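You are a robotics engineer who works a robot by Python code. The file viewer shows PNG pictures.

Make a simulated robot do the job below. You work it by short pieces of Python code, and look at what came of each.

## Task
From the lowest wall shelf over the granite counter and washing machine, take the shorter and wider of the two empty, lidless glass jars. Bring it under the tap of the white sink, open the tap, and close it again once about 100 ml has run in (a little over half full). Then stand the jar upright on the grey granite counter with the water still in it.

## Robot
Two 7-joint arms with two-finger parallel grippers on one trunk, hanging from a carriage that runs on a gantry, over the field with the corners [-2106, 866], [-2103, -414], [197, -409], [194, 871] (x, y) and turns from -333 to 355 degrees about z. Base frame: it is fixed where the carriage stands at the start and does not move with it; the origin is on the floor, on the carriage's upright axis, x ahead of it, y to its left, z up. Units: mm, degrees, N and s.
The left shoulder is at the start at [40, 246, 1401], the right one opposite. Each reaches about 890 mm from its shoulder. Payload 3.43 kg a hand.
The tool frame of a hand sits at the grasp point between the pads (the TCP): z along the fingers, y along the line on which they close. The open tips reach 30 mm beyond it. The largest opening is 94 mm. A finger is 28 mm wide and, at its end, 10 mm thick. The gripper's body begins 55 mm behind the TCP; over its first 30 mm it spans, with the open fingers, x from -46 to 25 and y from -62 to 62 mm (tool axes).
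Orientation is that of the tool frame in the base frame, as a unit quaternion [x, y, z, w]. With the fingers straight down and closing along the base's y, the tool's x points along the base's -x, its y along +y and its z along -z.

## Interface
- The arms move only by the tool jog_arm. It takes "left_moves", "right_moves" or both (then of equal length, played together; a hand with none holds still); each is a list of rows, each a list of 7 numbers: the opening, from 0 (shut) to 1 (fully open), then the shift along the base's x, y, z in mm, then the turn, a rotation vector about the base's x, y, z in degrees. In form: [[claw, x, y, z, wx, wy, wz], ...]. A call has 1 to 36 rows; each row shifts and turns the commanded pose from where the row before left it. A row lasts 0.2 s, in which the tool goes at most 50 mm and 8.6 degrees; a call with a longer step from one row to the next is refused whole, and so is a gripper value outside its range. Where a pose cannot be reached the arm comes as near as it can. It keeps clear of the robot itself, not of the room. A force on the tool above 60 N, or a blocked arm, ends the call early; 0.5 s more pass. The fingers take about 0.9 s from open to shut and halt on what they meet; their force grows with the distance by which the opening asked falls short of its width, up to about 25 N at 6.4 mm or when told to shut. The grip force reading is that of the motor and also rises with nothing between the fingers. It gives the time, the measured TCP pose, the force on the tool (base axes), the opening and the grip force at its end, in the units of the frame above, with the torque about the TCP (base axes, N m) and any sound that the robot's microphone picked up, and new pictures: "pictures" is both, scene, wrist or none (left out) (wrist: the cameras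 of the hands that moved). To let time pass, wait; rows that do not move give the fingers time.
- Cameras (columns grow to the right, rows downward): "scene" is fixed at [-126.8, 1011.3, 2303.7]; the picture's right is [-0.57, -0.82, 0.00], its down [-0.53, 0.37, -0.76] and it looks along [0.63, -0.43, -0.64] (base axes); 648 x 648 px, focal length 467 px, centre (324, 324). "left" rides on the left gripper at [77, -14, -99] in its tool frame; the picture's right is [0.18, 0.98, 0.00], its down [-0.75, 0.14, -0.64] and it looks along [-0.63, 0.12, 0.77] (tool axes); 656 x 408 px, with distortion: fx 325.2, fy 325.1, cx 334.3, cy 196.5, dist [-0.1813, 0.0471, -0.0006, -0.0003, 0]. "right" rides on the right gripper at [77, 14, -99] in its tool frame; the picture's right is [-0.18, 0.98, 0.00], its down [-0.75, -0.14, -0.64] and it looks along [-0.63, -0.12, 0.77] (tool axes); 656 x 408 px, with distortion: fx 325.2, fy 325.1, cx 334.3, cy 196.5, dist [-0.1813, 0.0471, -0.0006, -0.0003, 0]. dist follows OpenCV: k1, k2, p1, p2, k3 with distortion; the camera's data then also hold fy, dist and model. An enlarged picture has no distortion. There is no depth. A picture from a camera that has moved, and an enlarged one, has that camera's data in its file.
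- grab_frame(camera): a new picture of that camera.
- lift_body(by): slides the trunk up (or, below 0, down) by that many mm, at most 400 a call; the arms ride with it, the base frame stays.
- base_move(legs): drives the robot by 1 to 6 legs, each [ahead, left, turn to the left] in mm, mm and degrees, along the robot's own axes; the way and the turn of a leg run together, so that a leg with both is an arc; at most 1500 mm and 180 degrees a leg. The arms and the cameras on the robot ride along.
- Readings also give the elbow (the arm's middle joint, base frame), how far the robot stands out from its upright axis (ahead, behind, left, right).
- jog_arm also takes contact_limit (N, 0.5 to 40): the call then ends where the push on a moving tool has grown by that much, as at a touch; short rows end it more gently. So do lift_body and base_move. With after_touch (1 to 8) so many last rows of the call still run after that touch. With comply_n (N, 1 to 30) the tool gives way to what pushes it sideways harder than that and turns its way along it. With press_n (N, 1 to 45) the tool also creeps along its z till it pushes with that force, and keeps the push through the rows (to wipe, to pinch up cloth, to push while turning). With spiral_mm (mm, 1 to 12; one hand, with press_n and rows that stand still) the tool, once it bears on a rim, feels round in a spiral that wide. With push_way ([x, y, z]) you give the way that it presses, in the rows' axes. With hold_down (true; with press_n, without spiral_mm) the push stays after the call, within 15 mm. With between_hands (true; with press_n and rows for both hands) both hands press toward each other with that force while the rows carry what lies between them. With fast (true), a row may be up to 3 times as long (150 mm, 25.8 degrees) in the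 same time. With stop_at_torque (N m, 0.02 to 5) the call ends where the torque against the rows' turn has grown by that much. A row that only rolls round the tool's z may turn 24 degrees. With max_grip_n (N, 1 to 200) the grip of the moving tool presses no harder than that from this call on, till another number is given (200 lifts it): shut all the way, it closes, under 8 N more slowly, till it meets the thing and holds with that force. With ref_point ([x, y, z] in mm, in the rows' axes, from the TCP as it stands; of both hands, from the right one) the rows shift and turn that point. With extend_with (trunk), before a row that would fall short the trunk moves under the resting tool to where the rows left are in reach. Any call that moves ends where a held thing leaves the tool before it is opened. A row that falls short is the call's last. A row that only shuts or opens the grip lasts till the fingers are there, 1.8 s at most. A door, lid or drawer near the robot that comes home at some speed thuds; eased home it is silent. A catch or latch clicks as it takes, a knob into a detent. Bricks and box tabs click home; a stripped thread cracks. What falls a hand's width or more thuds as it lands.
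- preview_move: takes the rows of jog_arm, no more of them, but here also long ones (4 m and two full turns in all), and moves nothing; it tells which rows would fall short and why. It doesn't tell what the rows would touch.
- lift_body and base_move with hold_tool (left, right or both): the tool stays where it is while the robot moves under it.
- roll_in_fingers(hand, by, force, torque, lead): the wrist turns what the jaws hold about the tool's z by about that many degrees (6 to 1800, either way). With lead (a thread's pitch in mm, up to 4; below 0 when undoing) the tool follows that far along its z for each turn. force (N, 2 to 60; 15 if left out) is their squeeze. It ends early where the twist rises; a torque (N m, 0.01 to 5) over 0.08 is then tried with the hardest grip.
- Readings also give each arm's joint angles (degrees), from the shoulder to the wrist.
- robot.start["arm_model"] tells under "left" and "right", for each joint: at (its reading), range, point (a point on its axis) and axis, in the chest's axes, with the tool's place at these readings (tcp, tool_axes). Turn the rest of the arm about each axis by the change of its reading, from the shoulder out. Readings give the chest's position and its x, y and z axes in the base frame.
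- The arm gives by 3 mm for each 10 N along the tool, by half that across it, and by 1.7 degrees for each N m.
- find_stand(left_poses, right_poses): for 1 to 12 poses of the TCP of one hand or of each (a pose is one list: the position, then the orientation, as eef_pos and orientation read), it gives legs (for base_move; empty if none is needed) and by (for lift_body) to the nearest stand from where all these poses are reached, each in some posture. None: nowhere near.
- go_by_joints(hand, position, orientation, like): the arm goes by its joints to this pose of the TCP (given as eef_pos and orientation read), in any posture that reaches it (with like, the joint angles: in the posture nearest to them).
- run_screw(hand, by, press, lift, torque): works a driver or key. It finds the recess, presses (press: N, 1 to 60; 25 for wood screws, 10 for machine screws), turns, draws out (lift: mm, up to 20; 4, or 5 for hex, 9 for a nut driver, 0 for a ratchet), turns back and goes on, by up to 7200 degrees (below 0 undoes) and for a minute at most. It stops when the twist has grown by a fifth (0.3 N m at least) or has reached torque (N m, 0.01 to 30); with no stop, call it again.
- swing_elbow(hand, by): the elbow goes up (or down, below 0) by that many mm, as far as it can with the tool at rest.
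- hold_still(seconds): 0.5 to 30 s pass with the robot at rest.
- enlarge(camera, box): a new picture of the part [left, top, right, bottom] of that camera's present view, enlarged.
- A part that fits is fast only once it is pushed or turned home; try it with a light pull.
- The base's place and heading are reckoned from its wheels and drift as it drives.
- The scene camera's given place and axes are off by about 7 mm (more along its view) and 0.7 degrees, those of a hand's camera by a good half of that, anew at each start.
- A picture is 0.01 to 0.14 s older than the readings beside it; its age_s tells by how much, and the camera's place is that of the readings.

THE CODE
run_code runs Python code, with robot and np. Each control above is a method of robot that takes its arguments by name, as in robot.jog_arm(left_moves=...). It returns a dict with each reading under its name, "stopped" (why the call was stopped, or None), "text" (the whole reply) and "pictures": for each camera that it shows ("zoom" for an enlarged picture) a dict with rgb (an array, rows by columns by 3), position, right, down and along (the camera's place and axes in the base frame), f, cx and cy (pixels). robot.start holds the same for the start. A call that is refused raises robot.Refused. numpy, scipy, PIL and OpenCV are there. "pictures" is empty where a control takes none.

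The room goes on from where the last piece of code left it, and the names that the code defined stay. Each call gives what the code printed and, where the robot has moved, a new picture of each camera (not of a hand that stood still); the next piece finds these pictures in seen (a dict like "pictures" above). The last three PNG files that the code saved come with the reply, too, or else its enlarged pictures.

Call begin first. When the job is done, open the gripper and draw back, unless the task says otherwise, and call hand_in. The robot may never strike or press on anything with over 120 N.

Request:
begin()

```text
The code runs in /workdir/runs/start0.
time_s: 0.0
left_eef_pos: [388.0, -60.3, 999.1]
left_orientation: [0.0, 1.0, 0.0, 0.001]
left_contact_force: [0.7, -0.4, -0.5]
left_wrist_torque: [-0.02, -0.01, 0.01]
left_opening: 94.2
left_gripper_force: 0.1
left_joint angles: [12.2, -8.7, -42.5, 97.4, 5.3, -112.3, 38.3]
left_elbow: [129.3, 174.4, 1080.2]
right_eef_pos: [321.4, -498.7, 1000.8]
right_orientation: [0.0, 1.0, -0.001, 0.001]
right_contact_force: [-0.3, -0.3, 0.9]
right_wrist_torque: [0.02, 0.0, 0.0]
right_opening: 93.9
right_gripper_force: 0.1
right_joint angles: [-11.4, 80.2, -5.4, 108.3, -76.8, -14.5, 106.1]
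right_elbow: [56.4, -582.3, 1336.9]
trunk travel left (down, up): [-554.0, 227.0]
robot x, y, heading: [-0.2, -0.7, 0.1]
stands out: [441.0, 94.0, 311.0, 650.0]
chest position: [-0.1, 0.1, 1401.5]
chest axes: [[1.0, 0.0, 0.0], [0.0, 1.0, 0.0], [0.0, 0.0, 1.0]]
at 0 s; pictures: scene, right, left
```

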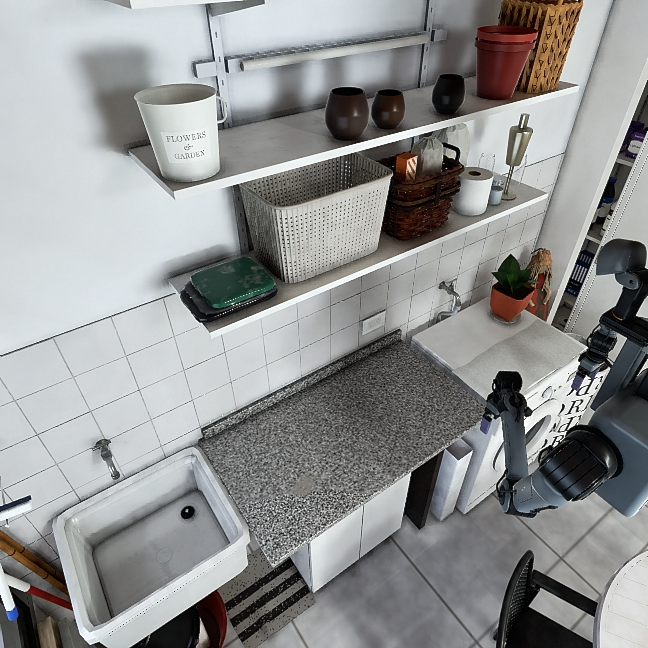

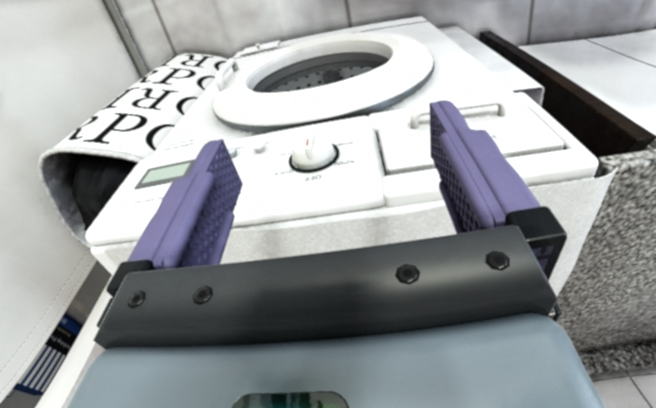

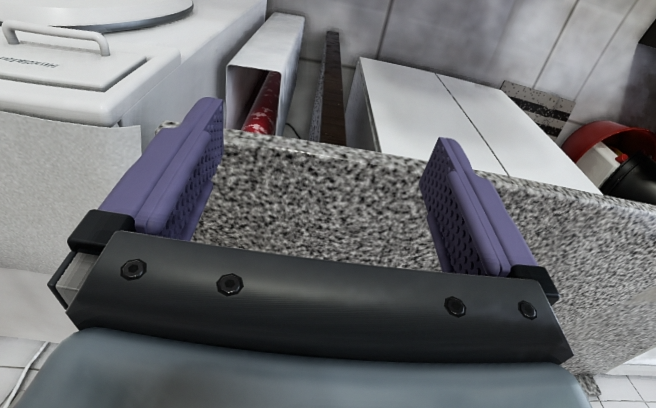

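```python
import json
print(robot.start.keys())
for k,v in robot.start.items():
    if k not in('pictures','text'): print(k, v)
for k,p in robot.start['pictures'].items():
    print(k,{a:b for a,b in p.items() if a!='rgb'})
r=robot.enlarge(camera='scene',box=[440,100,570,230])
r=robot.enlarge(camera='scene',box=[50,410,190,550])
print({a:b for a,b in r['pictures']['zoom'].items() if a!='rgb'})
```

```text
dict_keys(['stopped', 'text', 'time_s', 'left_eef_pos', 'left_orientation', 'left_contact_force', 'left_wrist_torque', 'left_opening', 'left_gripper_force', 'left_joint angles', 'left_elbow', 'right_eef_pos', 'right_orientation', 'right_contact_force', 'right_wrist_torque', 'right_opening', 'right_gripper_force', 'right_joint angles', 'right_elbow', 'trunk travel left (down, up)', 'robot x, y, heading', 'stands out', 'chest position', 'chest axes', 'pictures', 'arm_model'])
stopped None
time_s 0.0
left_eef_pos [388.0, -60.3, 999.1]
left_orientation [0.0, 1.0, 0.0, 0.001]
left_contact_force [0.7, -0.4, -0.5]
left_wrist_torque [-0.02, -0.01, 0.01]
left_opening 94.2
left_gripper_force 0.1
left_joint angles [12.2, -8.7, -42.5, 97.4, 5.3, -112.3, 38.3]
left_elbow [129.3, 174.4, 1080.2]
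right_eef_pos [321.4, -498.7, 1000.8]
right_orientation [0.0, 1.0, -0.001, 0.001]
right_contact_force [-0.3, -0.3, 0.9]
right_wrist_torque [0.02, 0.0, 0.0]
right_opening 93.9
right_gripper_force 0.1
right_joint angles [-11.4, 80.2, -5.4, 108.3, -76.8, -14.5, 106.1]
right_elbow [56.4, -582.3, 1336.9]
trunk travel left (down, up) [-554.0, 227.0]
robot x, y, heading [-0.2, -0.7, 0.1]
stands out [441.0, 94.0, 311.0, 650.0]
chest position [-0.1, 0.1, 1401.5]
chest axes [[1.0, 0.0, 0.0], [0.0, 1.0, 0.0], [0.0, 0.0, 1.0]]
arm_model {'left': {'at': [12.25, -8.66, -42.54, 97.42, 5.29, -112.33, 38.31], 'range': [[-66.0, 170.0], [-23.0, 147.0], [-147.0, 147.0], [2.0, 144.0], [-84.0, 84.0], [-115.0, 115.0], [-172.0, 172.0]], 'point': [[40.0, 173.2, 0.0], [40.0, 246.2, 0.0], [61.3, 230.9, -98.2], [132.9, 174.3, -319.3], [330.6, -15.2, -241.1], [387.3, -60.0, -211.4], [387.3, -60.0, -266.4]], 'axis': [[0.0, -1.0, 0.0], [0.9772, 0.0, 0.2121], [-0.2097, 0.1505, 0.9661], [-0.6843, -0.7284, -0.0351], [-0.2981, 0.2355, 0.925], [-0.6199, -0.7846, 0.0], [-0.0001, 0.0, 1.0]], 'slides': [False, False, False, False, False, False, False], 'tcp': [387.3, -60.0, -401.4], 'tool_axes': [[-1.0, 0.0, -0.0001], [0.0, 1.0, 0.0], [0.0001, 0.0, -1.0]]}, 'right': {'at': [-11.41, 80.23, -5.4, 108.34, -76.84, -14.48, 106.11], 'range': [[-66.0, 170.0], [-23.0, 147.0], [-147.0, 147.0], [2.0, 144.0], [-84.0, 84.0], [-115.0, 115.0], [-172.0, 172.0]], 'point': [[40.0, -173.2, 0.0], [40.0, -246.2, 0.0], [36.6, -346.3, -16.9], [58.6, -579.6, -65.4], [327.2, -516.6, -135.6], [321.8, -498.0, -211.3], [321.8, -498.0, -266.3]], 'axis': [[0.0, -1.0, 0.0], [-0.9802, 0.0, 0.1978], [-0.0336, -0.9855, -0.1664], [0.2863, -0.169, 0.9431], [0.2694, -0.9304, -0.2485], [0.9605, 0.2782, -0.0003], [0.0001, -0.0016, -1.0]], 'slides':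 [False, False, False, False, False, False, False], 'tcp': [321.8, -498.3, -401.3], 'tool_axes': [[-1.0, -0.0008, -0.0001], [-0.0008, 1.0, -0.0016], [0.0001, -0.0016, -1.0]]}}
scene {'position': array([-126.8, 1011.3, 2303.7]), 'right': array([-0.5665, -0.8241,  0.    ]), 'down': array([-0.5311,  0.3651, -0.7646]), 'along': array([ 0.6301, -0.4331, -0.6445]), 'f': 467.4, 'cx': 324.0, 'cy': 324.0, 'age_s': 0.061}
right {'position': array([ 245.1, -482.9, 1100.2]), 'right': array([ 1.842e-01,  9.829e-01, -6.000e-04]), 'down': array([ 0.754 , -0.1409,  0.6415]), 'along': array([ 0.6305, -0.1187, -0.767 ]), 'f': 325.2, 'cx': 334.3, 'cy': 196.5, 'fy': 325.1, 'dist': array([-0.1813,  0.0471, -0.0006, -0.0003,  0.    ]), 'model': 'radial', 'age_s': 0.021}
left {'position': array([ 310.4,  -75.9, 1100.7]), 'right': array([-0.1828,  0.9831,  0.0011]), 'down': array([0.7534, 0.1394, 0.6427]), 'along': array([ 0.6317,  0.1183, -0.7662]), 'f': 325.2, 'cx': 334.3, 'cy': 196.5, 'fy': 325.1, 'dist': array([-0.1813,  0.0471, -0.0006, -0.0003,  0.    ]), 'model': 'radial', 'age_s': 0.047}
{'position': array([-126.8, 1011.3, 2303.7]), 'right': array([-0.5665, -0.8241,  0.    ]), 'down': array([-0.5311,  0.3651, -0.7646]), 'along': array([ 0.6301, -0.4331, -0.6445]), 'f': 2163.3, 'cx': 1268.2, 'cy': -398.1, 'age_s': 0.061}
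at 0 s; pictures: 002_zoom.png, 003_zoom.png
```

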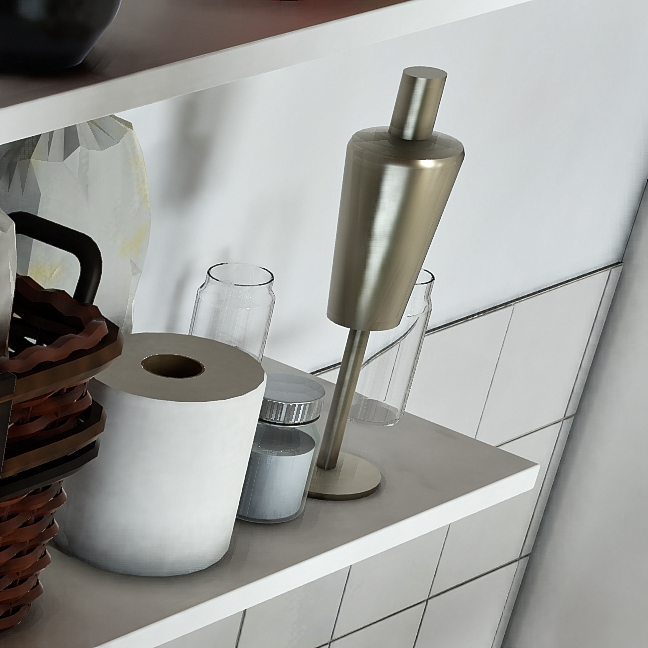

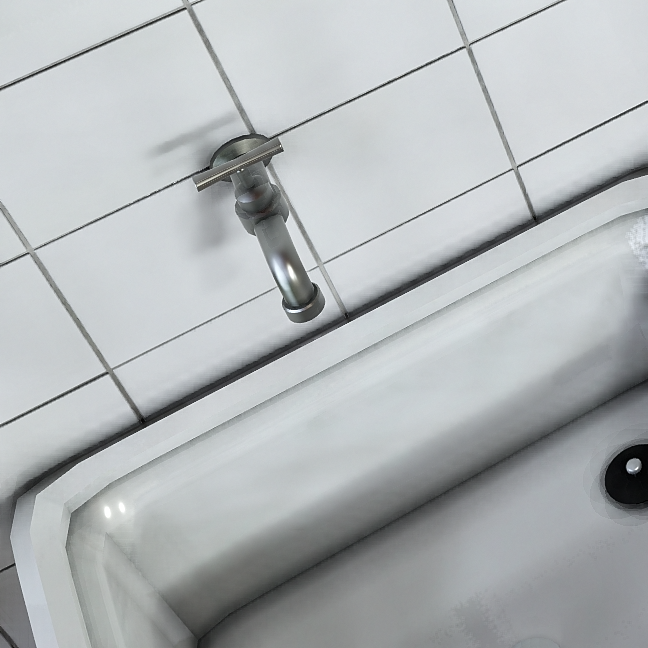

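```python
import cv2
from PIL import Image
from scipy.spatial.transform import Rotation as Rot
np.set_printoptions(precision=1,suppress=True,linewidth=160)
def ray(p,u,v):
    if 'dist' in p and p.get('dist') is not None:
        K=np.array([[p['f'],0,p['cx']],[0,p['fy'],p['cy']],[0,0,1]])
        x,y=cv2.undistortPointsIter(np.array([[[u,v]]],float),K,np.array(p['dist'],float),None,None,(3,100,1e-9))[0,0]
    else:
        x=(u-p['cx'])/p['f']; y=(v-p['cy'])/p['f']
    d=np.array(p['along'])+x*np.array(p['right'])+y*np.array(p['down'])
    return np.array(p['position'],float), d/np.linalg.norm(d)
def hit(p,u,v,ax,val):
    o,d=ray(p,u,v); return o+d*(val-o[ax])/d[ax]
def proj(p,P):
    q=np.array(P,float)-p['position']
    c=np.array([q@p['right'],q@p['down'],q@p['along']])
    x,y=c[0]/c[2],c[1]/c[2]
    if 'dist' in p and p.get('dist') is not None:
        k1,k2,p1,p2,k3=p['dist']; r2=x*x+y*y; s=1+k1*r2+k2*r2*r2
        x,y=x*s+2*p1*x*y+p2*(r2+2*x*x), y*s+p1*(r2+2*y*y)+2*p2*x*y
    return np.array([p['cx']+p['f']*x,p['cy']+p.get('fy',p['f'])*y])
def tri(obs):
    A=np.zeros((3,3));b=np.zeros(3);R=[]
    for p,u,v in obs:
        o,d=ray(p,u,v);M=np.eye(3)-np.outer(d,d);A+=M;b+=M@o;R.append((o,M))
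    P=np.linalg.solve(A,b)
    return P,np.array([np.linalg.norm(M@(P-o)) for o,M in R])
S0=robot.start['pictures']['scene'];L0=robot.start['pictures']['left'];R0=robot.start['pictures']['right']
for z in (800,850,900):
    print(z,[hit(S0,*uv,2,z) for uv in [(273,565),(198,442),(402,341),(490,410)]])
print(tri([(S0,490,410),(L0,163,128)]))
r=robot.enlarge(camera='scene',box=[380,240,640,500])
r=robot.enlarge(camera='scene',box=[0,380,280,648])
r=robot.enlarge(camera='scene',box=[340,0,620,280])
```

```text
800 [array([478.4, 787. , 800. ]), array([1037.9,  798.1,  800. ]), array([1027.8, -235.3,  800. ]), array([ 507.4, -250. ,  800. ])]
850 [array([458.3, 794.5, 850. ]), array([999.2, 805.2, 850. ]), array([ 989.5, -193.8,  850. ]), array([ 486.4, -208.1,  850. ])]
900 [array([438.2, 801.9, 900. ]), array([960.5, 812.2, 900. ]), array([ 951.1, -152.4,  900. ]), array([ 465.3, -166.1,  900. ])]
(array([ 489.5, -221.4,  825.5]), array([7.7, 7.7]))
at 0 s; pictures: 004_zoom.png, 005_zoom.png, 006_zoom.png
```

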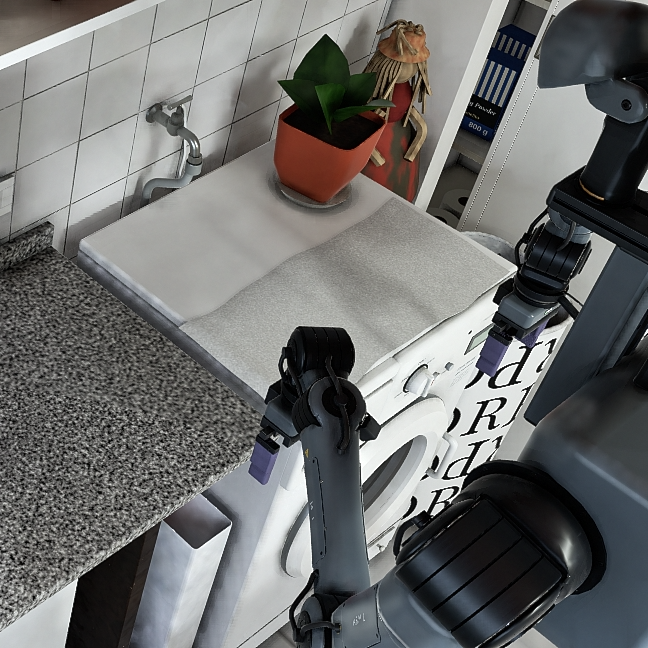

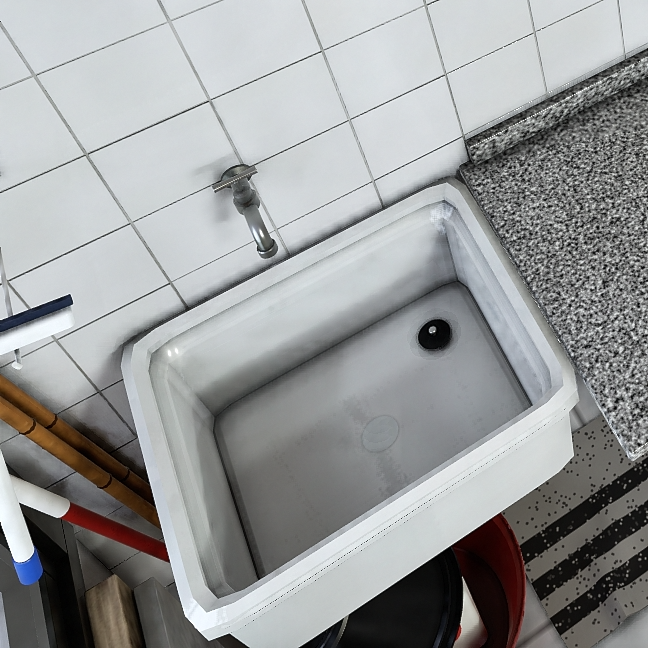

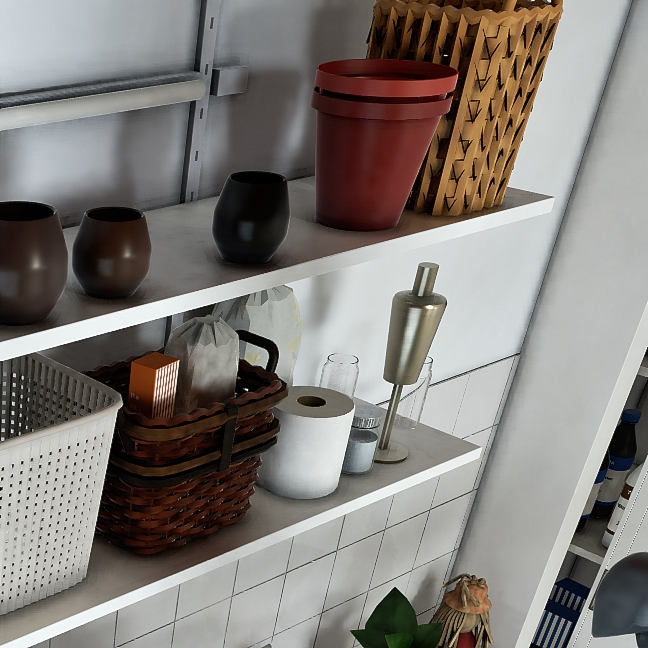

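```python
for W in (1000,1030):
    a=hit(S0,168,278,0,W); print('shelf back-left',a)
    z=a[2]
    print(' front-left',hit(S0,209,331,2,z),' front-right',hit(S0,548,193,2,z))
    def zz(u,v): return (440+u*130/648,100+v*130/648)
    for n,uv in dict(torch=(340,475),lidjar=(268,505),paper=(145,540),jar2=(372,410),backright=(268,358)).items():
        print(' ',n,hit(S0,*zz(*uv),2,z))
    b=hit(S0,128,150,0,W); print('upper back-left',b,hit(S0,174,192,2,b[2]),hit(S0,579,86,2,b[2]))
    print('tap flange',hit(S0,50+245*140/648,410+165*140/648,0,W))
    print('room corner',hit(S0,565,153,0,W), 'wm',hit(S0,412,336,0,W-20))
```

```text
shelf back-left [1000.   760.5 1567.6]
 front-left [ 727.7  759.  1567.6]  front-right [ 741.4 -580.5 1567.6]
  torch [ 811.3 -444.7 1567.6]
  lidjar [ 808.2 -362.4 1567.6]
  paper [ 820.1 -248.5 1567.6]
  jar2 [ 872.4 -558.4 1567.6]
  backright [ 984.6 -572.8 1567.6]
upper back-left [1000.   775.  1923.1] [ 727.5  770.  1923.1] [ 755.4 -582.7 1923.1]
tap flange [1000.  1088.  1052.8]
room corner [ 1000.  -1087.7  1531.6] wm [ 980.  -245.5  861.9]
shelf back-left [1030.   753.8 1548. ]
 front-left [ 750.5  752.3 1548. ]  front-right [ 764.6 -622.9 1548. ]
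  torch [ 836.3 -483.5 1548. ]
  lidjar [ 833.1 -399.  1548. ]
  paper [ 845.3 -282.1 1548. ]
  jar2 [ 899.  -600.2 1548. ]
  backright [1014.2 -615.  1548. ]
upper back-left [1030.   768.7 1913. ] [ 750.2  763.5 1913. ] [ 778.9 -625.1 1913. ]
tap flange [1030.  1090.  1019.5]
room corner [ 1030.  -1143.6  1511. ] wm [1010.  -279.5  822.8]
at 0 s; pictures: none, as the robot has not moved
```

```python
ST={'r':robot.start}
def upd(r):
    ST['r']=r; return r
def pose(h):
    r=ST['r']; return np.array(r[h+'_eef_pos'],float), Rot.from_quat(r[h+'_orientation'])
def ori(z,x):
    z=np.array(z,float);z/=np.linalg.norm(z);x=np.array(x,float);x=x-z*(x@z);x/=np.linalg.norm(x)
    return Rot.from_matrix(np.c_[x,np.cross(z,x),z])
def look(yaw,pitch,roll=0):
    # fingers point at heading yaw, pitch degrees below level, camera on top
    a,b=np.radians([yaw,pitch])
    z=[np.cos(a)*np.cos(b),np.sin(a)*np.cos(b),-np.sin(b)]
    x=[np.cos(a)*np.sin(b),np.sin(a)*np.sin(b),np.cos(b)]
    return ori(z,x)*Rot.from_rotvec([0,0,np.radians(roll)])
GR={'left':1.0,'right':1.0}
def rows_to(h,P=None,R=None,claw=None,step=40,astep=7,start=None,n=None):
    p0,r0=start if start else pose(h)
    d=np.zeros(3) if P is None else np.array(P,float)-p0
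    w=np.zeros(3) if R is None else np.degrees((R*r0.inv()).as_rotvec())
    if n is None: n=int(max(1,np.ceil(np.linalg.norm(d)/step),np.ceil(np.linalg.norm(w)/astep)))
    c=GR[h] if claw is None else claw
    return [[float(c),*map(float,d/n),*map(float,w/n)] for _ in range(n)]
def show(r,hs=('left','right')):
    print('t',r['time_s'],'stopped:',r['stopped'],'base',r['robot x, y, heading'],'chest',r['chest position'])
    for h in hs:
        R=Rot.from_quat(r[h+'_orientation']).as_matrix()
        print(' ',h,r[h+'_eef_pos'],'z',np.round(R[:,2],3).tolist(),'x',np.round(R[:,0],3).tolist(),'F',r[h+'_contact_force'],'T',r[h+'_wrist_torque'],'open',r[h+'_opening'],'grip',r[h+'_gripper_force'])
        print('    q',r[h+'_joint angles'],'elbow',r[h+'_elbow'])
    for l in r['text'].split('\n'):
        if not any(l.startswith(k) for k in ('left_','right_','time_s','trunk travel','robot x','stands out','chest')): print('  >',l)
def go(h,P=None,R=None,claw=None,step=40,astep=7,quiet=False,**kw):
    rows=rows_to(h,P,R,claw,step,astep)
    if claw is not None: GR[h]=claw
    for i in range(0,len(rows),36):
        r=upd(robot.jog_arm(**{h+'_moves':rows[i:i+36]},**kw))
        if r['stopped']: break
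    if not quiet: show(r,(h,))
    return r
def prev(h,P=None,R=None):
    r=robot.preview_move(**{h+'_moves':rows_to(h,P,R,step=100,astep=15)}); print(r['text']); return r
r=upd(robot.lift_body(by=200)); show(r)
print(r['text'])
prev('right',[450,-450,1750],look(0,0))
print(robot.find_stand(right_poses=[[450,-450,1750,*look(0,0).as_quat()]])['text'])
```

```text
t 3.0 stopped: None base [-0.2, -0.7, 0.1] chest [0.1, 0.4, 1600.0]
  left [388.2, -60.4, 1198.2] z [0.002, 0.0, -1.0] x [-1.0, 0.0, -0.002] F [0.2, -0.5, -0.4] T [0.02, -0.02, -0.06] open 94.2 grip 0.0
    q [12.4, -8.7, -42.6, 97.5, 5.5, -112.5, 38.2] elbow [132.4, 173.7, 1284.0]
  right [320.8, -498.8, 1200.2] z [0.002, -0.002, -1.0] x [-1.0, -0.0, -0.002] F [-0.8, 0.8, 0.0] T [-0.01, 0.01, 0.0] open 93.9 grip 0.1
    q [-11.6, 80.5, -5.1, 108.5, -76.9, -14.2, 106.3] elbow [61.8, -579.9, 1536.0]
time_s: 3.0
left_eef_pos: [388.2, -60.4, 1198.2]
left_orientation: [0.0, 1.0, 0.0, 0.001]
left_contact_force: [0.2, -0.5, -0.4]
left_wrist_torque: [0.02, -0.02, -0.06]
left_opening: 94.2
left_gripper_force: 0.0
left_joint angles: [12.4, -8.7, -42.6, 97.5, 5.5, -112.5, 38.2]
left_elbow: [132.4, 173.7, 1284.0]
right_eef_pos: [320.8, -498.8, 1200.2]
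right_orientation: [0.0, 1.0, -0.001, 0.001]
right_contact_force: [-0.8, 0.8, 0.0]
right_wrist_torque: [-0.01, 0.01, 0.0]
right_opening: 93.9
right_gripper_force: 0.1
right_joint angles: [-11.6, 80.5, -5.1, 108.5, -76.9, -14.2, 106.3]
right_elbow: [61.8, -579.9, 1536.0]
trunk travel left (down, up): [-754.0, 27.0]
robot x, y, heading: [-0.2, -0.7, 0.1]
stands out: [442.0, 94.0, 311.0, 651.0]
chest position: [0.1, 0.4, 1600.0]
chest axes: [[1.0, 0.0, 0.0001], [0.0, 1.0, 0.0], [-0.0001, 0.0, 1.0]]
right hand would fall short: row 3, 4, 5, 6, 7, 8, 9, 10, 11, 12 (row 3: joint 3, 5 at its end (1 is at the shoulder); short by 36.0 mm and 11.0 degrees; another posture of the arm reaches the last pose; with extend_with the robot looks for a place from which the rows are in reach)
legs: []
by: 0.0
at 3 s; pictures: scene, right, left
```

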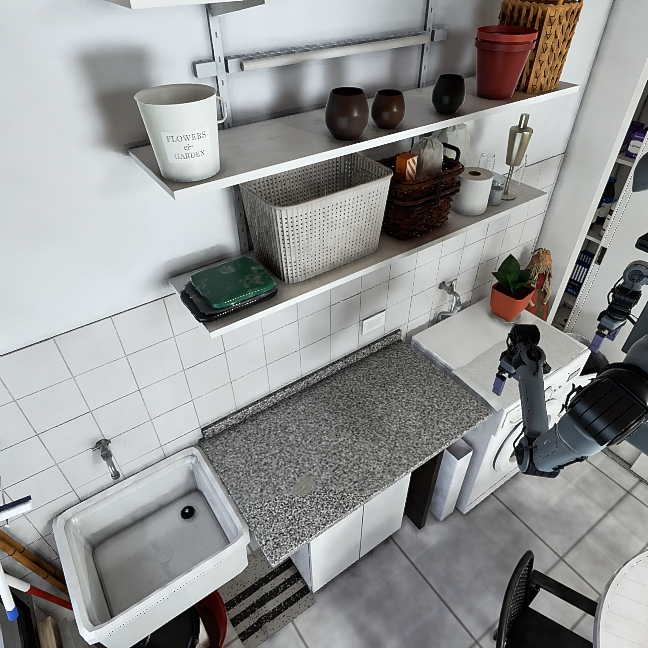

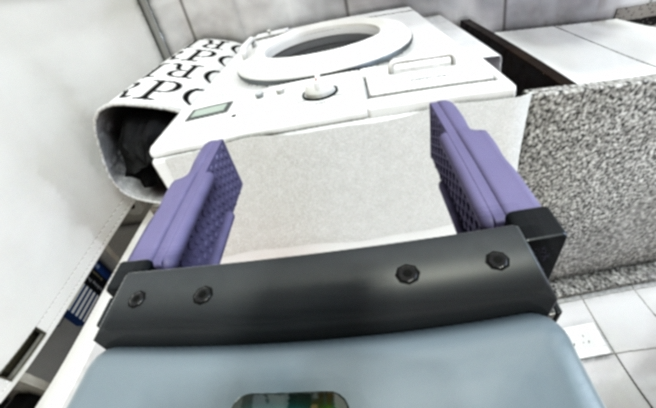

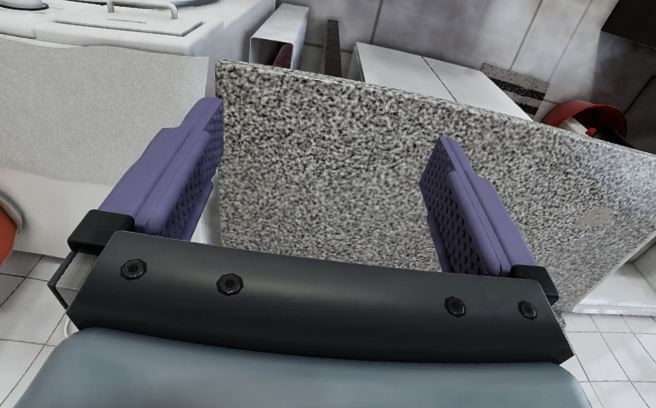

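```python
from scipy.optimize import least_squares
AM=robot.start['arm_model']
def chest():
    r=ST['r']; return np.array(r['chest position'],float), np.array(r['chest axes'],float).T
def fk(h,q,ch=None):
    m=AM[h]; cp,cR=ch if ch else chest()
    R=np.eye(3);t=np.zeros(3);pts=[]
    for i in range(7):
        p=np.array(m['point'][i]);a=np.array(m['axis'][i]);a=a/np.linalg.norm(a)
        pts.append(R@p+t)
        Ri=Rot.from_rotvec(a*np.radians(q[i]-m['at'][i])).as_matrix()
        t=t+R@(p-Ri@p);R=R@Ri
    tcp=R@np.array(m['tcp'])+t; TR=R@np.array(m['tool_axes']).T
    return cR@tcp+cp, Rot.from_matrix(cR@TR), np.array(pts)@cR.T+cp
def ik(h,P,R,q0,ch=None,wm=0.3,wq=0.0):
    rg=np.array(AM[h]['range']);mid=rg.mean(1);hw=(rg[:,1]-rg[:,0])/2
    q0=np.clip(q0,rg[:,0]+.01,rg[:,1]-.01)
    def f(q):
        p,r,_=fk(h,q,ch)
        return np.r_[p-P,3*np.degrees((r*R.inv()).as_rotvec()),wm*3*((q-mid)/hw)**3,wq*(q-q0)]
    s=least_squares(f,q0,bounds=(rg[:,0],rg[:,1]),max_nfev=80)
    e=f(s.x); return s.x,np.linalg.norm(e[:6]),np.min(np.minimum(s.x-rg[:,0],rg[:,1]-s.x))
rng=np.random.default_rng(0)
def iks(h,P,R,ch=None,n=14,pr=True):
    rg=np.array(AM[h]['range']);out=[]
    for i in range(n):
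        q,e,m=ik(h,np.array(P,float),R,rng.uniform(rg[:,0],rg[:,1])*.8,ch)
        if e<2 and not any(np.abs(q-o[0]).max()<15 for o in out): out.append((q,e,m))
    out.sort(key=lambda o:-o[2])
    if pr:
        for q,e,m in out: print('  q',q,'margin %.0f'%m,'elbow',fk(h,q,ch)[2][3],'wrist',fk(h,q,ch)[2][5])
    return out
for h in ('left','right'):
    p,R,pts=fk(h,ST['r'][h+'_joint angles']); print(p,pose(h)[0],np.degrees((R*pose(h)[1].inv()).magnitude()))
for P,R in [([450,-450,1750],look(0,0)),([560,-450,1720],look(0,-10)),([650,-450,1720],look(0,0)),([600,-600,1720],look(20,0))]:
    print(P); iks('right',P,R)
```

```text
[ 387.8  -59.9 1200.2] [ 388.2  -60.4 1198.2] 0.08049322145502139
[ 322.1 -498.  1200.6] [ 320.8 -498.8 1200.2] 0.11742075583092036
[450, -450, 1750]
  q [-12.8  75.2  65.9 131.6 -59.  -20.6 -69.7] margin 12 elbow [  39.5 -580.7 1539.6] wrist [ 260.  -450.2 1750. ]
  q [ 93.4 106.8 -54.7 132.5 -38.9 -16.9 -64.7] margin 11 elbow [ -34.6 -577.5 1613.7] wrist [ 260.  -450.2 1750. ]
  q [ 76.7 111.6 -43.5 132.8 -31.2 -15.9 -62.6] margin 11 elbow [ -56.4 -568.8 1646.2] wrist [ 260.  -450.2 1750. ]
  q [  61.     4.1   29.1  132.3   44.4 -114.5  113.9] margin 0 elbow [ 347.9 -285.1 1460.5] wrist [ 260. -450. 1750.]
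[560, -450, 1720]
  q [  22.5   55.1   20.7  119.8  -37.1  -32.  -106.7] margin 24 elbow [ 137.9 -529.9 1440.3] wrist [ 372.9 -450.2 1687. ]
  q [  5.   75.8  21.4 120.6 -18.9 -28.  -94.7] margin 23 elbow [  75.5 -577.  1530.6] wrist [ 372.9 -450.2 1687. ]
  q [ 61.9  95.3 -48.4 120.9  -3.8 -26.7 -84.8] margin 23 elbow [  43.1 -585.3 1622. ] wrist [ 372.9 -450.2 1687. ]
  q [ 42.4  98.  -31.4 120.9  -0.9 -26.6 -82.8] margin 23 elbow [  39.1 -583.6 1640.8] wrist [ 372.9 -450.2 1687. ]
  q [154.9   2.7 130.6 116.6  72.6 -48.  -34.8] margin 11 elbow [ 201.8 -285.5 1896.8] wrist [ 372.9 -450.1 1687.1]
  q [ 85.  -22.9  57.8 117.7  63.2 -91.1  56.2] margin 0 elbow [ 362.7 -138.1 1588.7] wrist [ 372.9 -450.  1687.1]
  q [111.6 -23.  110.9 116.1 -76.9 -93.  147.6] margin 0 elbow [ 344.9 -140.3 1708.5] wrist [ 372.9 -450.1 1686.9]
[650, -450, 1720]
  q [ 67.2  73.3 -38.4 102.5 -30.1 -26.3 -90.2] margin 42 elbow [ 156.7 -564.7 1577.5] wrist [ 460.  -450.2 1720. ]
  q [-22.  110.4  29.5 103.5  -9.3 -20.8 -68.8] margin 37 elbow [ 114.9 -558.1 1712.5] wrist [ 460.  -450.2 1720. ]
  q [138.9 -12.  120.4  99.5  56.3 -45.8   5.5] margin 11 elbow [ 273.6 -201.7 1843.5] wrist [ 460.  -450.1 1720.1]
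  q [ 77.  -20.9  57.1 103.7  -0.  -79.2 120.5] margin 2 elbow [ 361.4 -149.3 1543.2] wrist [ 460. -450. 1720.]
  q [ 81.6 -22.4  57.4 102.9  23.7 -78.5  96.6] margin 1 elbow [ 362.4 -141.1 1569.5] wrist [ 460. -450. 1720.]
[600, -600, 1720]
  q [ 81.1  85.5 -55.7  77.4 -27.9  26.8 -96.8] margin 56 elbow [  94.3 -581.6 1609.4] wrist [ 421.5 -665.1 1720. ]
  q [  55.3   80.7  -21.1   75.8  -38.5   23.6 -104.4] margin 46 elbow [ 111.  -578.3 1586.4] wrist [ 421.5 -665.1 1719.9]
  q [ -1.7 101.7   6.7  79.2  -0.9  30.  -77.8] margin 45 elbow [  73.4 -576.8 1671.5] wrist [ 421.5 -665.1 1720. ]
  q [  93.     8.3   69.6   77.9   24.  -107.    86. ] margin 8 elbow [ 370.1 -323.6 1628.4] wrist [ 421.5 -665.  1720. ]
at 3 s; pictures: none, as the robot has not moved
```

```python
def qnow(h): return np.array(ST['r'][h+'_joint angles'],float)
def jpath(h,q1,n=8):
    q0=qnow(h)
    for s in np.linspace(0,1,n):
        p,R,pts=fk(h,q0+(q1-q0)*s); print('  tcp',p,'wrist',pts[5],'elbow',pts[3],'cam',p+R.apply([77,0,-99]))
P=np.array([500,-470,1700]);R=look(0,-10)
q,e,m=ik('right',P,R,np.array([10,65,20,120,-30,-30,-100.]),wq=0.02);print(q,e,m);jpath('right',q)
```

```text
[   1.7   55.7   41.1  127.9  -38.7  -26.2 -101.3] 0.00576776634863408 16.118805574507235
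  tcp [ 322.1 -498.  1200.6] wrist [ 322.1 -497.8 1390.6] elbow [  58.9 -579.5 1536.2] cam [ 245.1 -497.9 1299.6]
  tcp [ 393.7 -468.8 1240.8] wrist [ 346.3 -480.7 1424.4] elbow [  58.2 -576.1 1520.1] cam [ 303.9 -511.5 1317.4]
  tcp [ 454.6 -446.7 1298.8] wrist [ 362.9 -468.2 1463.8] elbow [  58.3 -571.8 1504.2] cam [ 371.8 -520.6 1357.2]
  tcp [ 500.9 -433.2 1370.9] wrist [ 370.9 -460.4 1506.7] elbow [  59.  -566.7 1488.3] cam [ 431.7 -522.5 1425.2]
  tcp [ 529.9 -429.2 1452.3] wrist [ 369.8 -457.3 1550.8] elbow [  60.5 -560.7 1472.7] cam [ 466.5 -517.2 1515.3]
  tcp [ 539.5 -434.6 1537.9] wrist [ 359.4 -458.4 1593.6] elbow [  62.6 -553.8 1457.2] cam [ 467.3 -505.6 1611.9]
  tcp [ 529.3 -448.8 1622.1] wrist [ 340.2 -463.1 1633. ] elbow [  65.4 -546.1 1441.9] cam [ 437.2 -489.1 1697.1]
  tcp [ 500. -470. 1700.] wrist [ 312.9 -470.2 1667. ] elbow [  68.9 -537.3 1426.9] cam [ 389.1 -470.  1758.6]
at 3 s; pictures: none, as the robot has not moved
```

```python
def gj(h,P,R,q):
    r=upd(robot.go_by_joints(hand=h,position=[float(x) for x in P],orientation=[float(x) for x in R.as_quat()],like=[float(x) for x in q])); show(r,(h,)); return r
gj('right',P,R,q)
def snap(c): return robot.grab_frame(camera=c)['pictures'][c]
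def zoom(c,box): return robot.enlarge(camera=c,box=[int(b) for b in box])['pictures']['zoom']
V1=snap('right')
```

```text
t 7.2 stopped: None base [-0.2, -0.7, 0.1] chest [-0.0, -0.6, 1600.9]
  right [500.4, -470.0, 1700.1] z [0.985, -0.003, 0.175] x [-0.175, 0.0, 0.985] F [-0.2, 0.1, -0.1] T [-0.01, 0.03, 0.01] open 93.9 grip 0.0
    q [30.8, 122.7, -41.4, 128.5, 25.6, -24.2, -74.8] elbow [-23.4, -541.5, 1756.0]
at 7 s; pictures: scene, right
```

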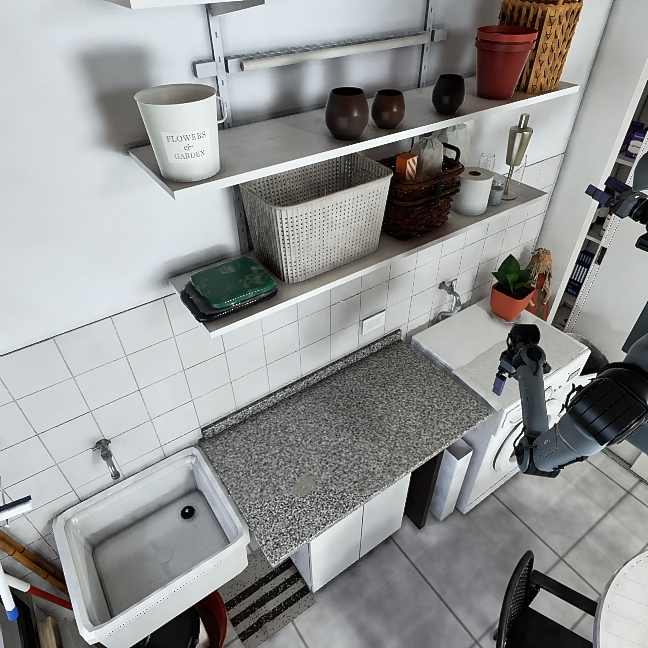

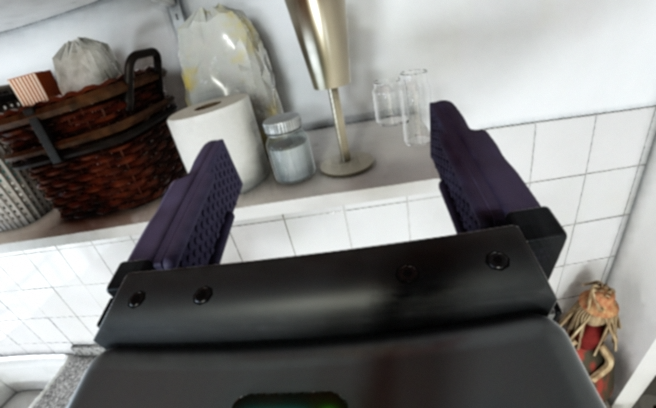

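```python
Z1=zoom('right',[250,20,470,200])
print({a:b for a,b in Z1.items() if a!='rgb'},Z1['rgb'].shape)
Z1b=zoom('right',[350,55,460,160])
SZ=zoom('scene',[460,130,568,238])
```

```text
{'position': array([ 389. , -485.2, 1758.9]), 'right': array([ 0. , -1. , -0.2]), 'down': array([-0.5,  0.1, -0.9]), 'along': array([ 0.9,  0.1, -0.5]), 'f': 680.4, 'cx': 266.9, 'cy': 403.9, 'age_s': 0.022} (412, 656, 3)
at 7 s; pictures: 014_zoom.png, 015_zoom.png, 016_zoom.png
```

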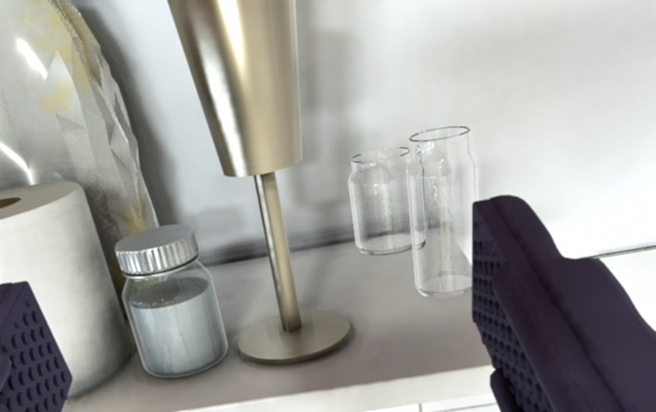

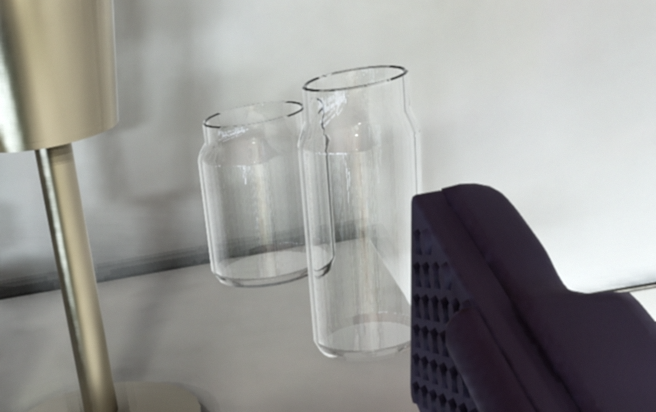

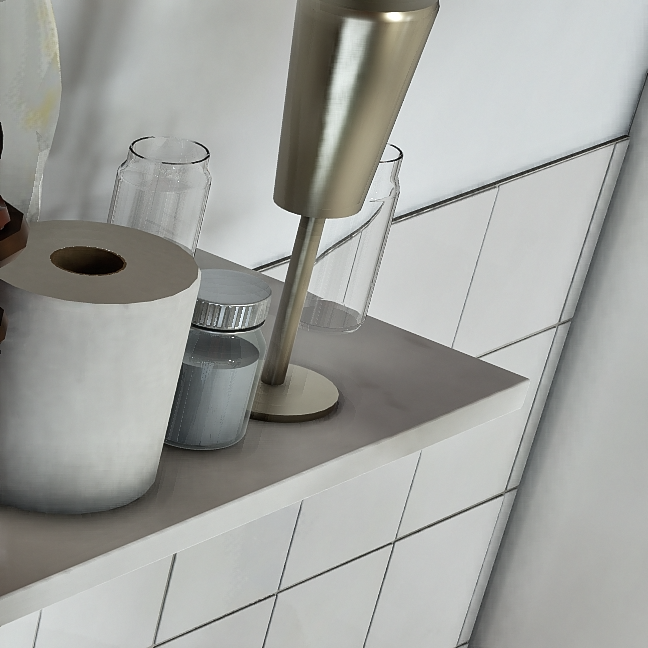

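```python
print('short rim',tri([(Z1b,254,114),(SZ,169,151)]))
print('tall base',tri([(Z1b,366,340),(SZ,328,317)]))
print('torch base',tri([(Z1,291,329),(SZ,272,382)]))
print('torch cone bottom',tri([(Z1,262,166),(SZ,317,200)]))
print('lid',tri([(Z1,155,240),(SZ,230,287)]))
go('right',[560,-640,1740],look(12,-5))
V2=snap('right')
```

```text
short rim (array([1005.8, -542.3, 1636.5]), array([2.3, 2.3]))
tall base (array([ 878.6, -569.4, 1560.9]), array([0.4, 0.4]))
torch base (array([ 830. , -452.7, 1566. ]), array([1.1, 1.1]))
torch cone bottom (array([ 831.9, -452.9, 1677.9]), array([0.9, 0.9]))
lid (array([ 822.9, -376.4, 1646.4]), array([0.8, 0.8]))
t 8.7 stopped: None base [-0.2, -0.7, 0.1] chest [-0.1, -0.5, 1600.9]
  right [559.4, -639.6, 1741.4] z [0.974, 0.212, 0.081] x [-0.079, -0.018, 0.997] F [0.0, 0.2, -0.1] T [0.03, 0.0, -0.02] open 93.9 grip 0.0
    q [18.3, 110.7, -25.0, 83.5, 17.4, 22.4, -66.0] elbow [33.7, -566.6, 1708.3]
  > right joints allow a turn about the tool's z of: [260.0, -150.0]
at 9 s; pictures: scene, right
```

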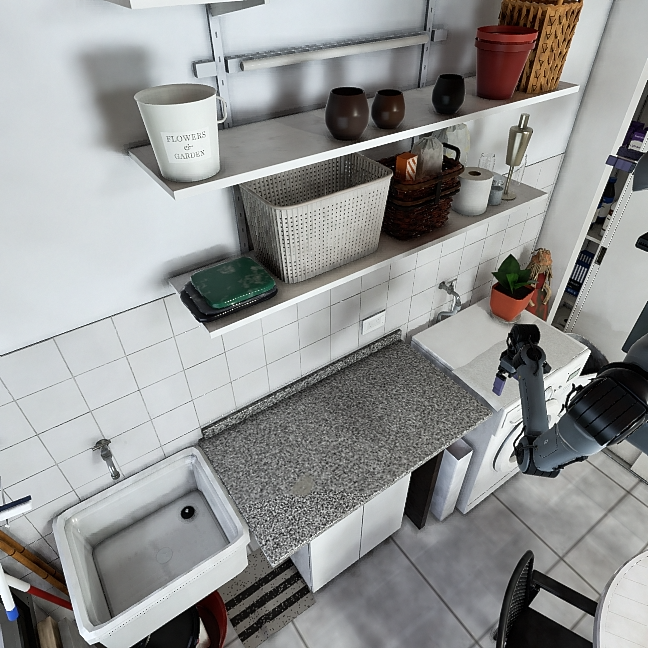

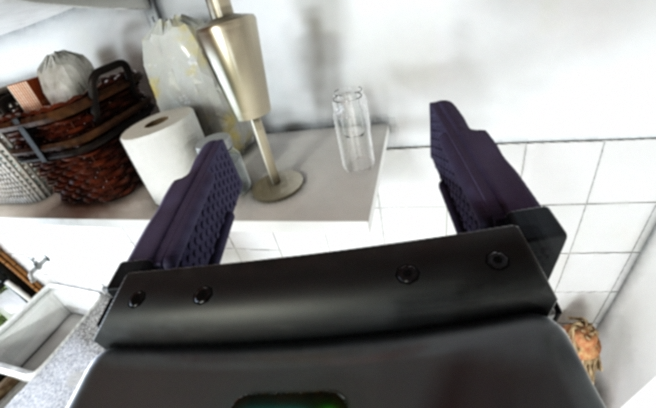

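```python
Z2=zoom('right',[290,60,410,180])
go('right',[540,-680,1740],look(-35,-15))
V3=snap('right')
```

```text
t 10.4 stopped: None base [-0.2, -0.7, 0.1] chest [-0.0, -0.5, 1600.4]
  right [541.8, -679.3, 1737.8] z [0.789, -0.553, 0.268] x [-0.219, 0.154, 0.964] F [0.4, -0.3, -1.5] T [-0.02, 0.0, 0.03] open 93.9 grip 0.1
    q [17.5, 112.4, -24.6, 101.9, 13.2, -42.8, -77.3] elbow [29.9, -564.6, 1721.3]
  > right joints allow a turn about the tool's z of: [270.0, -130.0]
at 10 s; pictures: scene, right, 020_zoom.png
```

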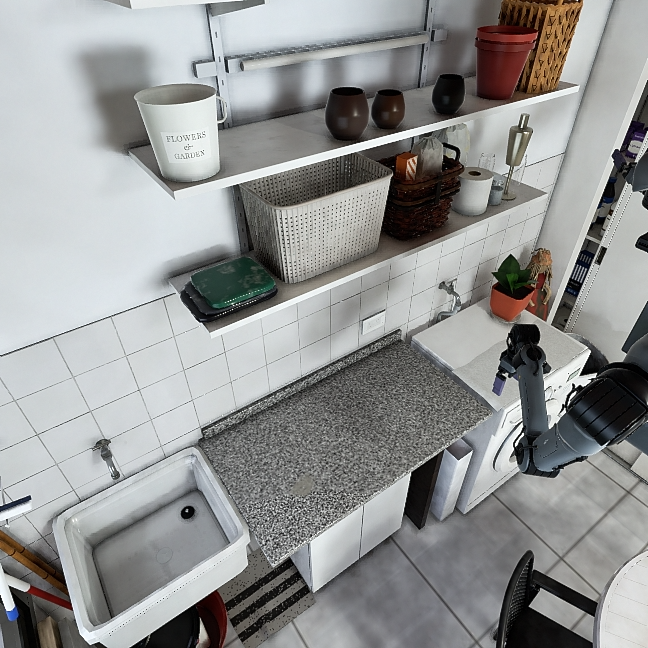

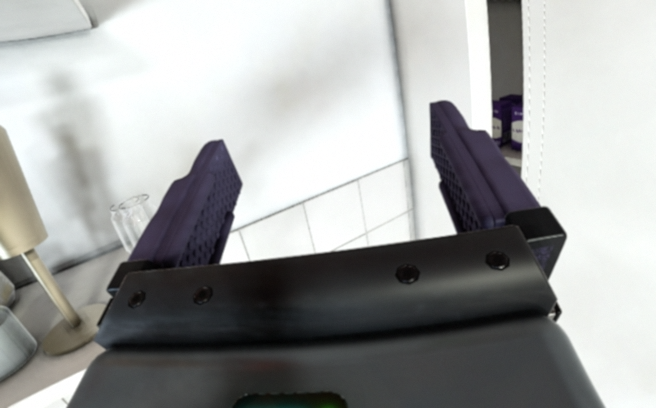

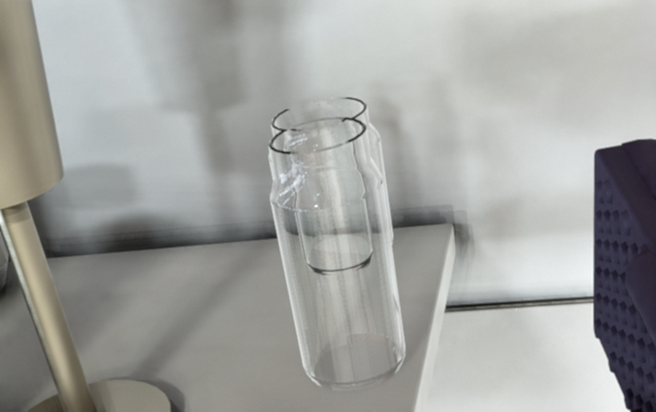

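```python
print('corner at tile top',tri([(V3,408,158),(SZ,630,135)]))
print('upper shelf back right bottom', hit(V3,92,27,0,1040))
print('shelf front right',tri([(V2,369,221),(SZ,529,378)]))
print('shelf back right',hit(Z2,453,224,2,1562))
print('short rim',tri([(Z1b,254,114),(SZ,169,151),(Z2,320,115)]))
print('tall rim',tri([(Z1b,355,78),(Z2,318,136)]))
print('purple box',tri([(V3,512,97),(seen['scene'],636,123)]))
print('cab edge',hit(V3,487,60,1,-1150),hit(V3,525,100,1,-1150))
print('torch top',tri([(V2,228,17),(S0,440+404*130/648,100+146*130/648)]), hit(S0,440+424*130/648,100+73*130/648,0,831))
def chat(x,y,hd,z=1620): return np.array([x,y,z],float),Rot.from_euler('z',hd,degrees=True).as_matrix()
for ch in [(190,-400,0),(190,-400,20)]:
  for yaw,pit in [(45,10),(60,10),(70,10)]:
    print(ch,yaw,pit); iks('right',[1003,-542,1605],look(yaw,pit),chat(*ch),n=8)
```

```text
corner at tile top (array([ 1056.3, -1191.1,  1496.7]), array([0.9, 0.9]))
upper shelf back right bottom [1040.  -590.1 1912.3]
shelf front right (array([ 752.7, -601.7, 1558.6]), array([0.6, 0.6]))
shelf back right [1027.6 -600.7 1562. ]
short rim (array([1004.8, -541.2, 1637.5]), array([2.2, 2.8, 1.4]))
tall rim (array([ 875.5, -570.3, 1670.8]), array([0.3, 0.3]))
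purple box (array([  927.9, -1491.1,  1610.1]), array([0.8, 0.8]))
cab edge [  781.9 -1150.   1742.1] [  711.3 -1150.   1676. ]
torch top (array([ 835. , -453.1, 1797.5]), array([5.5, 5.5])) [ 831.  -447.9 1840.3]
(190, -400, 0) 45 10
  q [105.8 -14.9 114.3  44.2  57.9 -50.7  26.9] margin 8 elbow [ 555.6 -586.7 1698.8] wrist [ 870.8 -674.4 1638.1]
  q [ 74.4 -17.2  58.7  51.  -43.4 -68.5 149. ] margin 6 elbow [ 553.8 -571.6 1546.7] wrist [ 870.7 -674.3 1637.9]
(190, -400, 0) 60 10
  q [ 93.6  23.5 -91.1  36.2 -15.8  46.8 -98.3] margin 34 elbow [ 552.7 -752.3 1640. ] wrist [ 909.6 -704.1 1637.9]
  q [ 95.2  -6.9  87.4  23.   40.1 -73.7  57.3] margin 16 elbow [ 568.6 -636.6 1652.5] wrist [ 909.5 -704.  1638. ]
(190, -400, 0) 70 10
(190, -400, 20) 45 10
  q [ 80.7  68.  -70.6  83.1 -21.1   9.1 -96.5] margin 61 elbow [ 560.1 -849.9 1605.2] wrist [ 870.8 -674.4 1637.9]
  q [  60.3   61.2  -37.3   81.4  -35.9    4.1 -108.5] margin 48 elbow [ 568.6 -830.6 1552.7] wrist [ 870.8 -674.4 1637.9]
  q [-45.5 123.9  23.2  83.3  18.4   9.7 -65.1] margin 20 elbow [ 558.2 -819.9 1739.1] wrist [ 870.8 -674.4 1638. ]
  q [ 82.9 -12.4  67.   78.5  51.5 -91.9  57.9] margin 11 elbow [ 612.3 -460.8 1590.6] wrist [ 870.7 -674.3 1638. ]
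(190, -400, 20) 60 10
  q [  85.1   63.8  -74.3   69.9  -25.5   31.7 -103.4] margin 58 elbow [ 577.2 -830.5 1613.5] wrist [ 909.6 -704.1 1637.9]
  q [  82.7   -6.    69.3   69.2   30.6 -104.    72.8] margin 11 elbow [ 627.8 -495.8 1587.6] wrist [ 909.4 -704.  1638. ]
  q [117.   21.1 139.   49.1  84.  -20.2 -15.5] margin 0 elbow [ 628.6 -652.6 1739.1] wrist [ 909.6 -704.1 1638.1]
(190, -400, 20) 70 10
  q [  91.9   59.   -84.    58.4  -26.    48.4 -106.4] margin 56 elbow [ 594.3 -807.  1630.1] wrist [ 939.2 -717.9 1637.9]
  q [ 101.4   59.7 -105.    60.7   -5.    50.1  -90.3] margin 42 elbow [ 589.5 -811.8 1650.9] wrist [ 939.1 -717.9 1638. ]
  q [  84.2    1.1   67.7   56.6   34.4 -109.7   67. ] margin 5 elbow [ 641.2 -535.4 1597.4] wrist [ 939.  -717.8 1638. ]
  q [  88.4   35.5 -147.     2.    82.6   41.6   -7. ] margin 0 elbow [ 642.  -692.1 1585.8] wrist [ 941.1 -718.6 1638.1]
at 10 s; pictures: none, as the robot has not moved
```

```python
def vline(obs):
    A=[];b=[]
    for p,u,v in obs:
        o,d=ray(p,u,v);n=np.array([-d[1],d[0]]);n/=np.linalg.norm(n);A.append(n);b.append(n@o[:2])
    return np.linalg.lstsq(np.array(A),np.array(b),rcond=None)[0]
print('door edge',vline([(V3,523,100),(S0,600,243)]))
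print('frame edge',vline([(V3,488,60),(S0,590,212)]))
go('right',[400,-700,1700],look(-60,0))
V4=snap('right')
```

```text
door edge [  756.6 -1229. ]
frame edge [  913.  -1354.2]
t 11.8 stopped: None base [-0.2, -0.7, 0.1] chest [-0.0, -0.6, 1600.4]
  right [398.5, -700.0, 1701.3] z [0.501, -0.865, 0.0] x [0.003, 0.002, 1.0] F [-0.4, 0.1, 1.0] T [-0.01, -0.02, 0.02] open 93.9 grip 0.2
    q [47.4, 113.4, -31.4, 117.4, -56.0, -60.7, -39.5] elbow [-31.7, -563.9, 1701.5]
  > right joints allow a turn about the tool's z of: [230.0, -160.0]
at 12 s; pictures: scene, right
```

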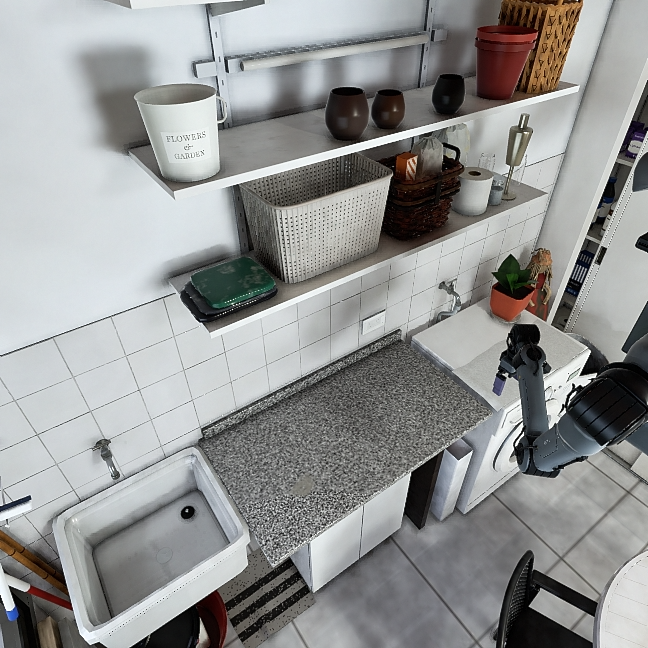

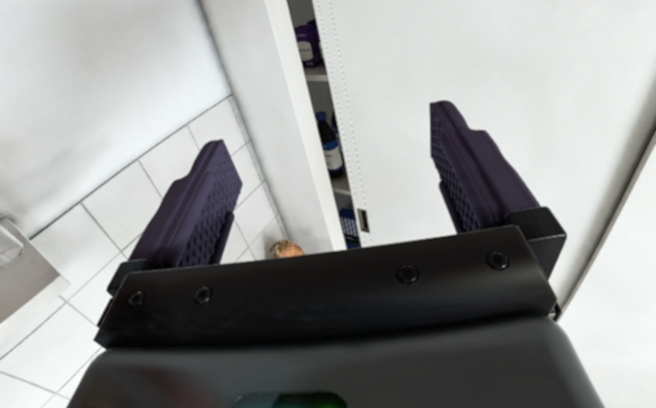

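```python
prev('right',[370,-560,1720],look(15,0))
go('right',[370,-560,1720],look(15,0))
r=upd(robot.base_move(legs=[[170,-370,0],[0,0,20]])); show(r)
V5=snap('right')
```

```text
every row is in reach
t 14.3 stopped: None base [-0.2, -0.7, 0.1] chest [-0.0, -0.6, 1600.4]
  right [367.3, -562.7, 1718.2] z [0.967, 0.255, -0.004] x [0.004, 0.001, 1.0] F [-0.4, -0.3, 1.0] T [0.01, 0.0, -0.01] open 93.9 grip 0.0
    q [70.7, 134.6, -64.9, 119.1, 5.4, 26.7, -70.9] elbow [-162.1, -505.0, 1686.1]
  > right joints allow a turn about the tool's z of: [260.0, -110.0]
t 18.0 stopped: None base [172.4, -367.6, 20.7] chest [169.6, -371.7, 1599.3]
  left [554.1, -291.7, 1200.5] z [0.0, 0.0, -1.0] x [-0.937, -0.35, -0.0] F [0.5, 0.7, -0.8] T [0.0, -0.01, 0.01] open 94.2 grip 0.0
    q [12.3, -8.6, -42.7, 97.5, 5.6, -112.5, 38.2] elbow [230.3, -162.4, 1283.0]
  right [712.2, -769.2, 1718.2] z [0.814, 0.58, -0.007] x [0.006, 0.004, 1.0] F [-0.5, 0.3, -0.7] T [0.02, -0.01, 0.01] open 93.9 grip 0.0
    q [70.7, 134.6, -64.9, 119.1, 5.4, 26.7, -70.9] elbow [195.8, -902.6, 1685.4]
at 18 s; pictures: scene, right, left
```

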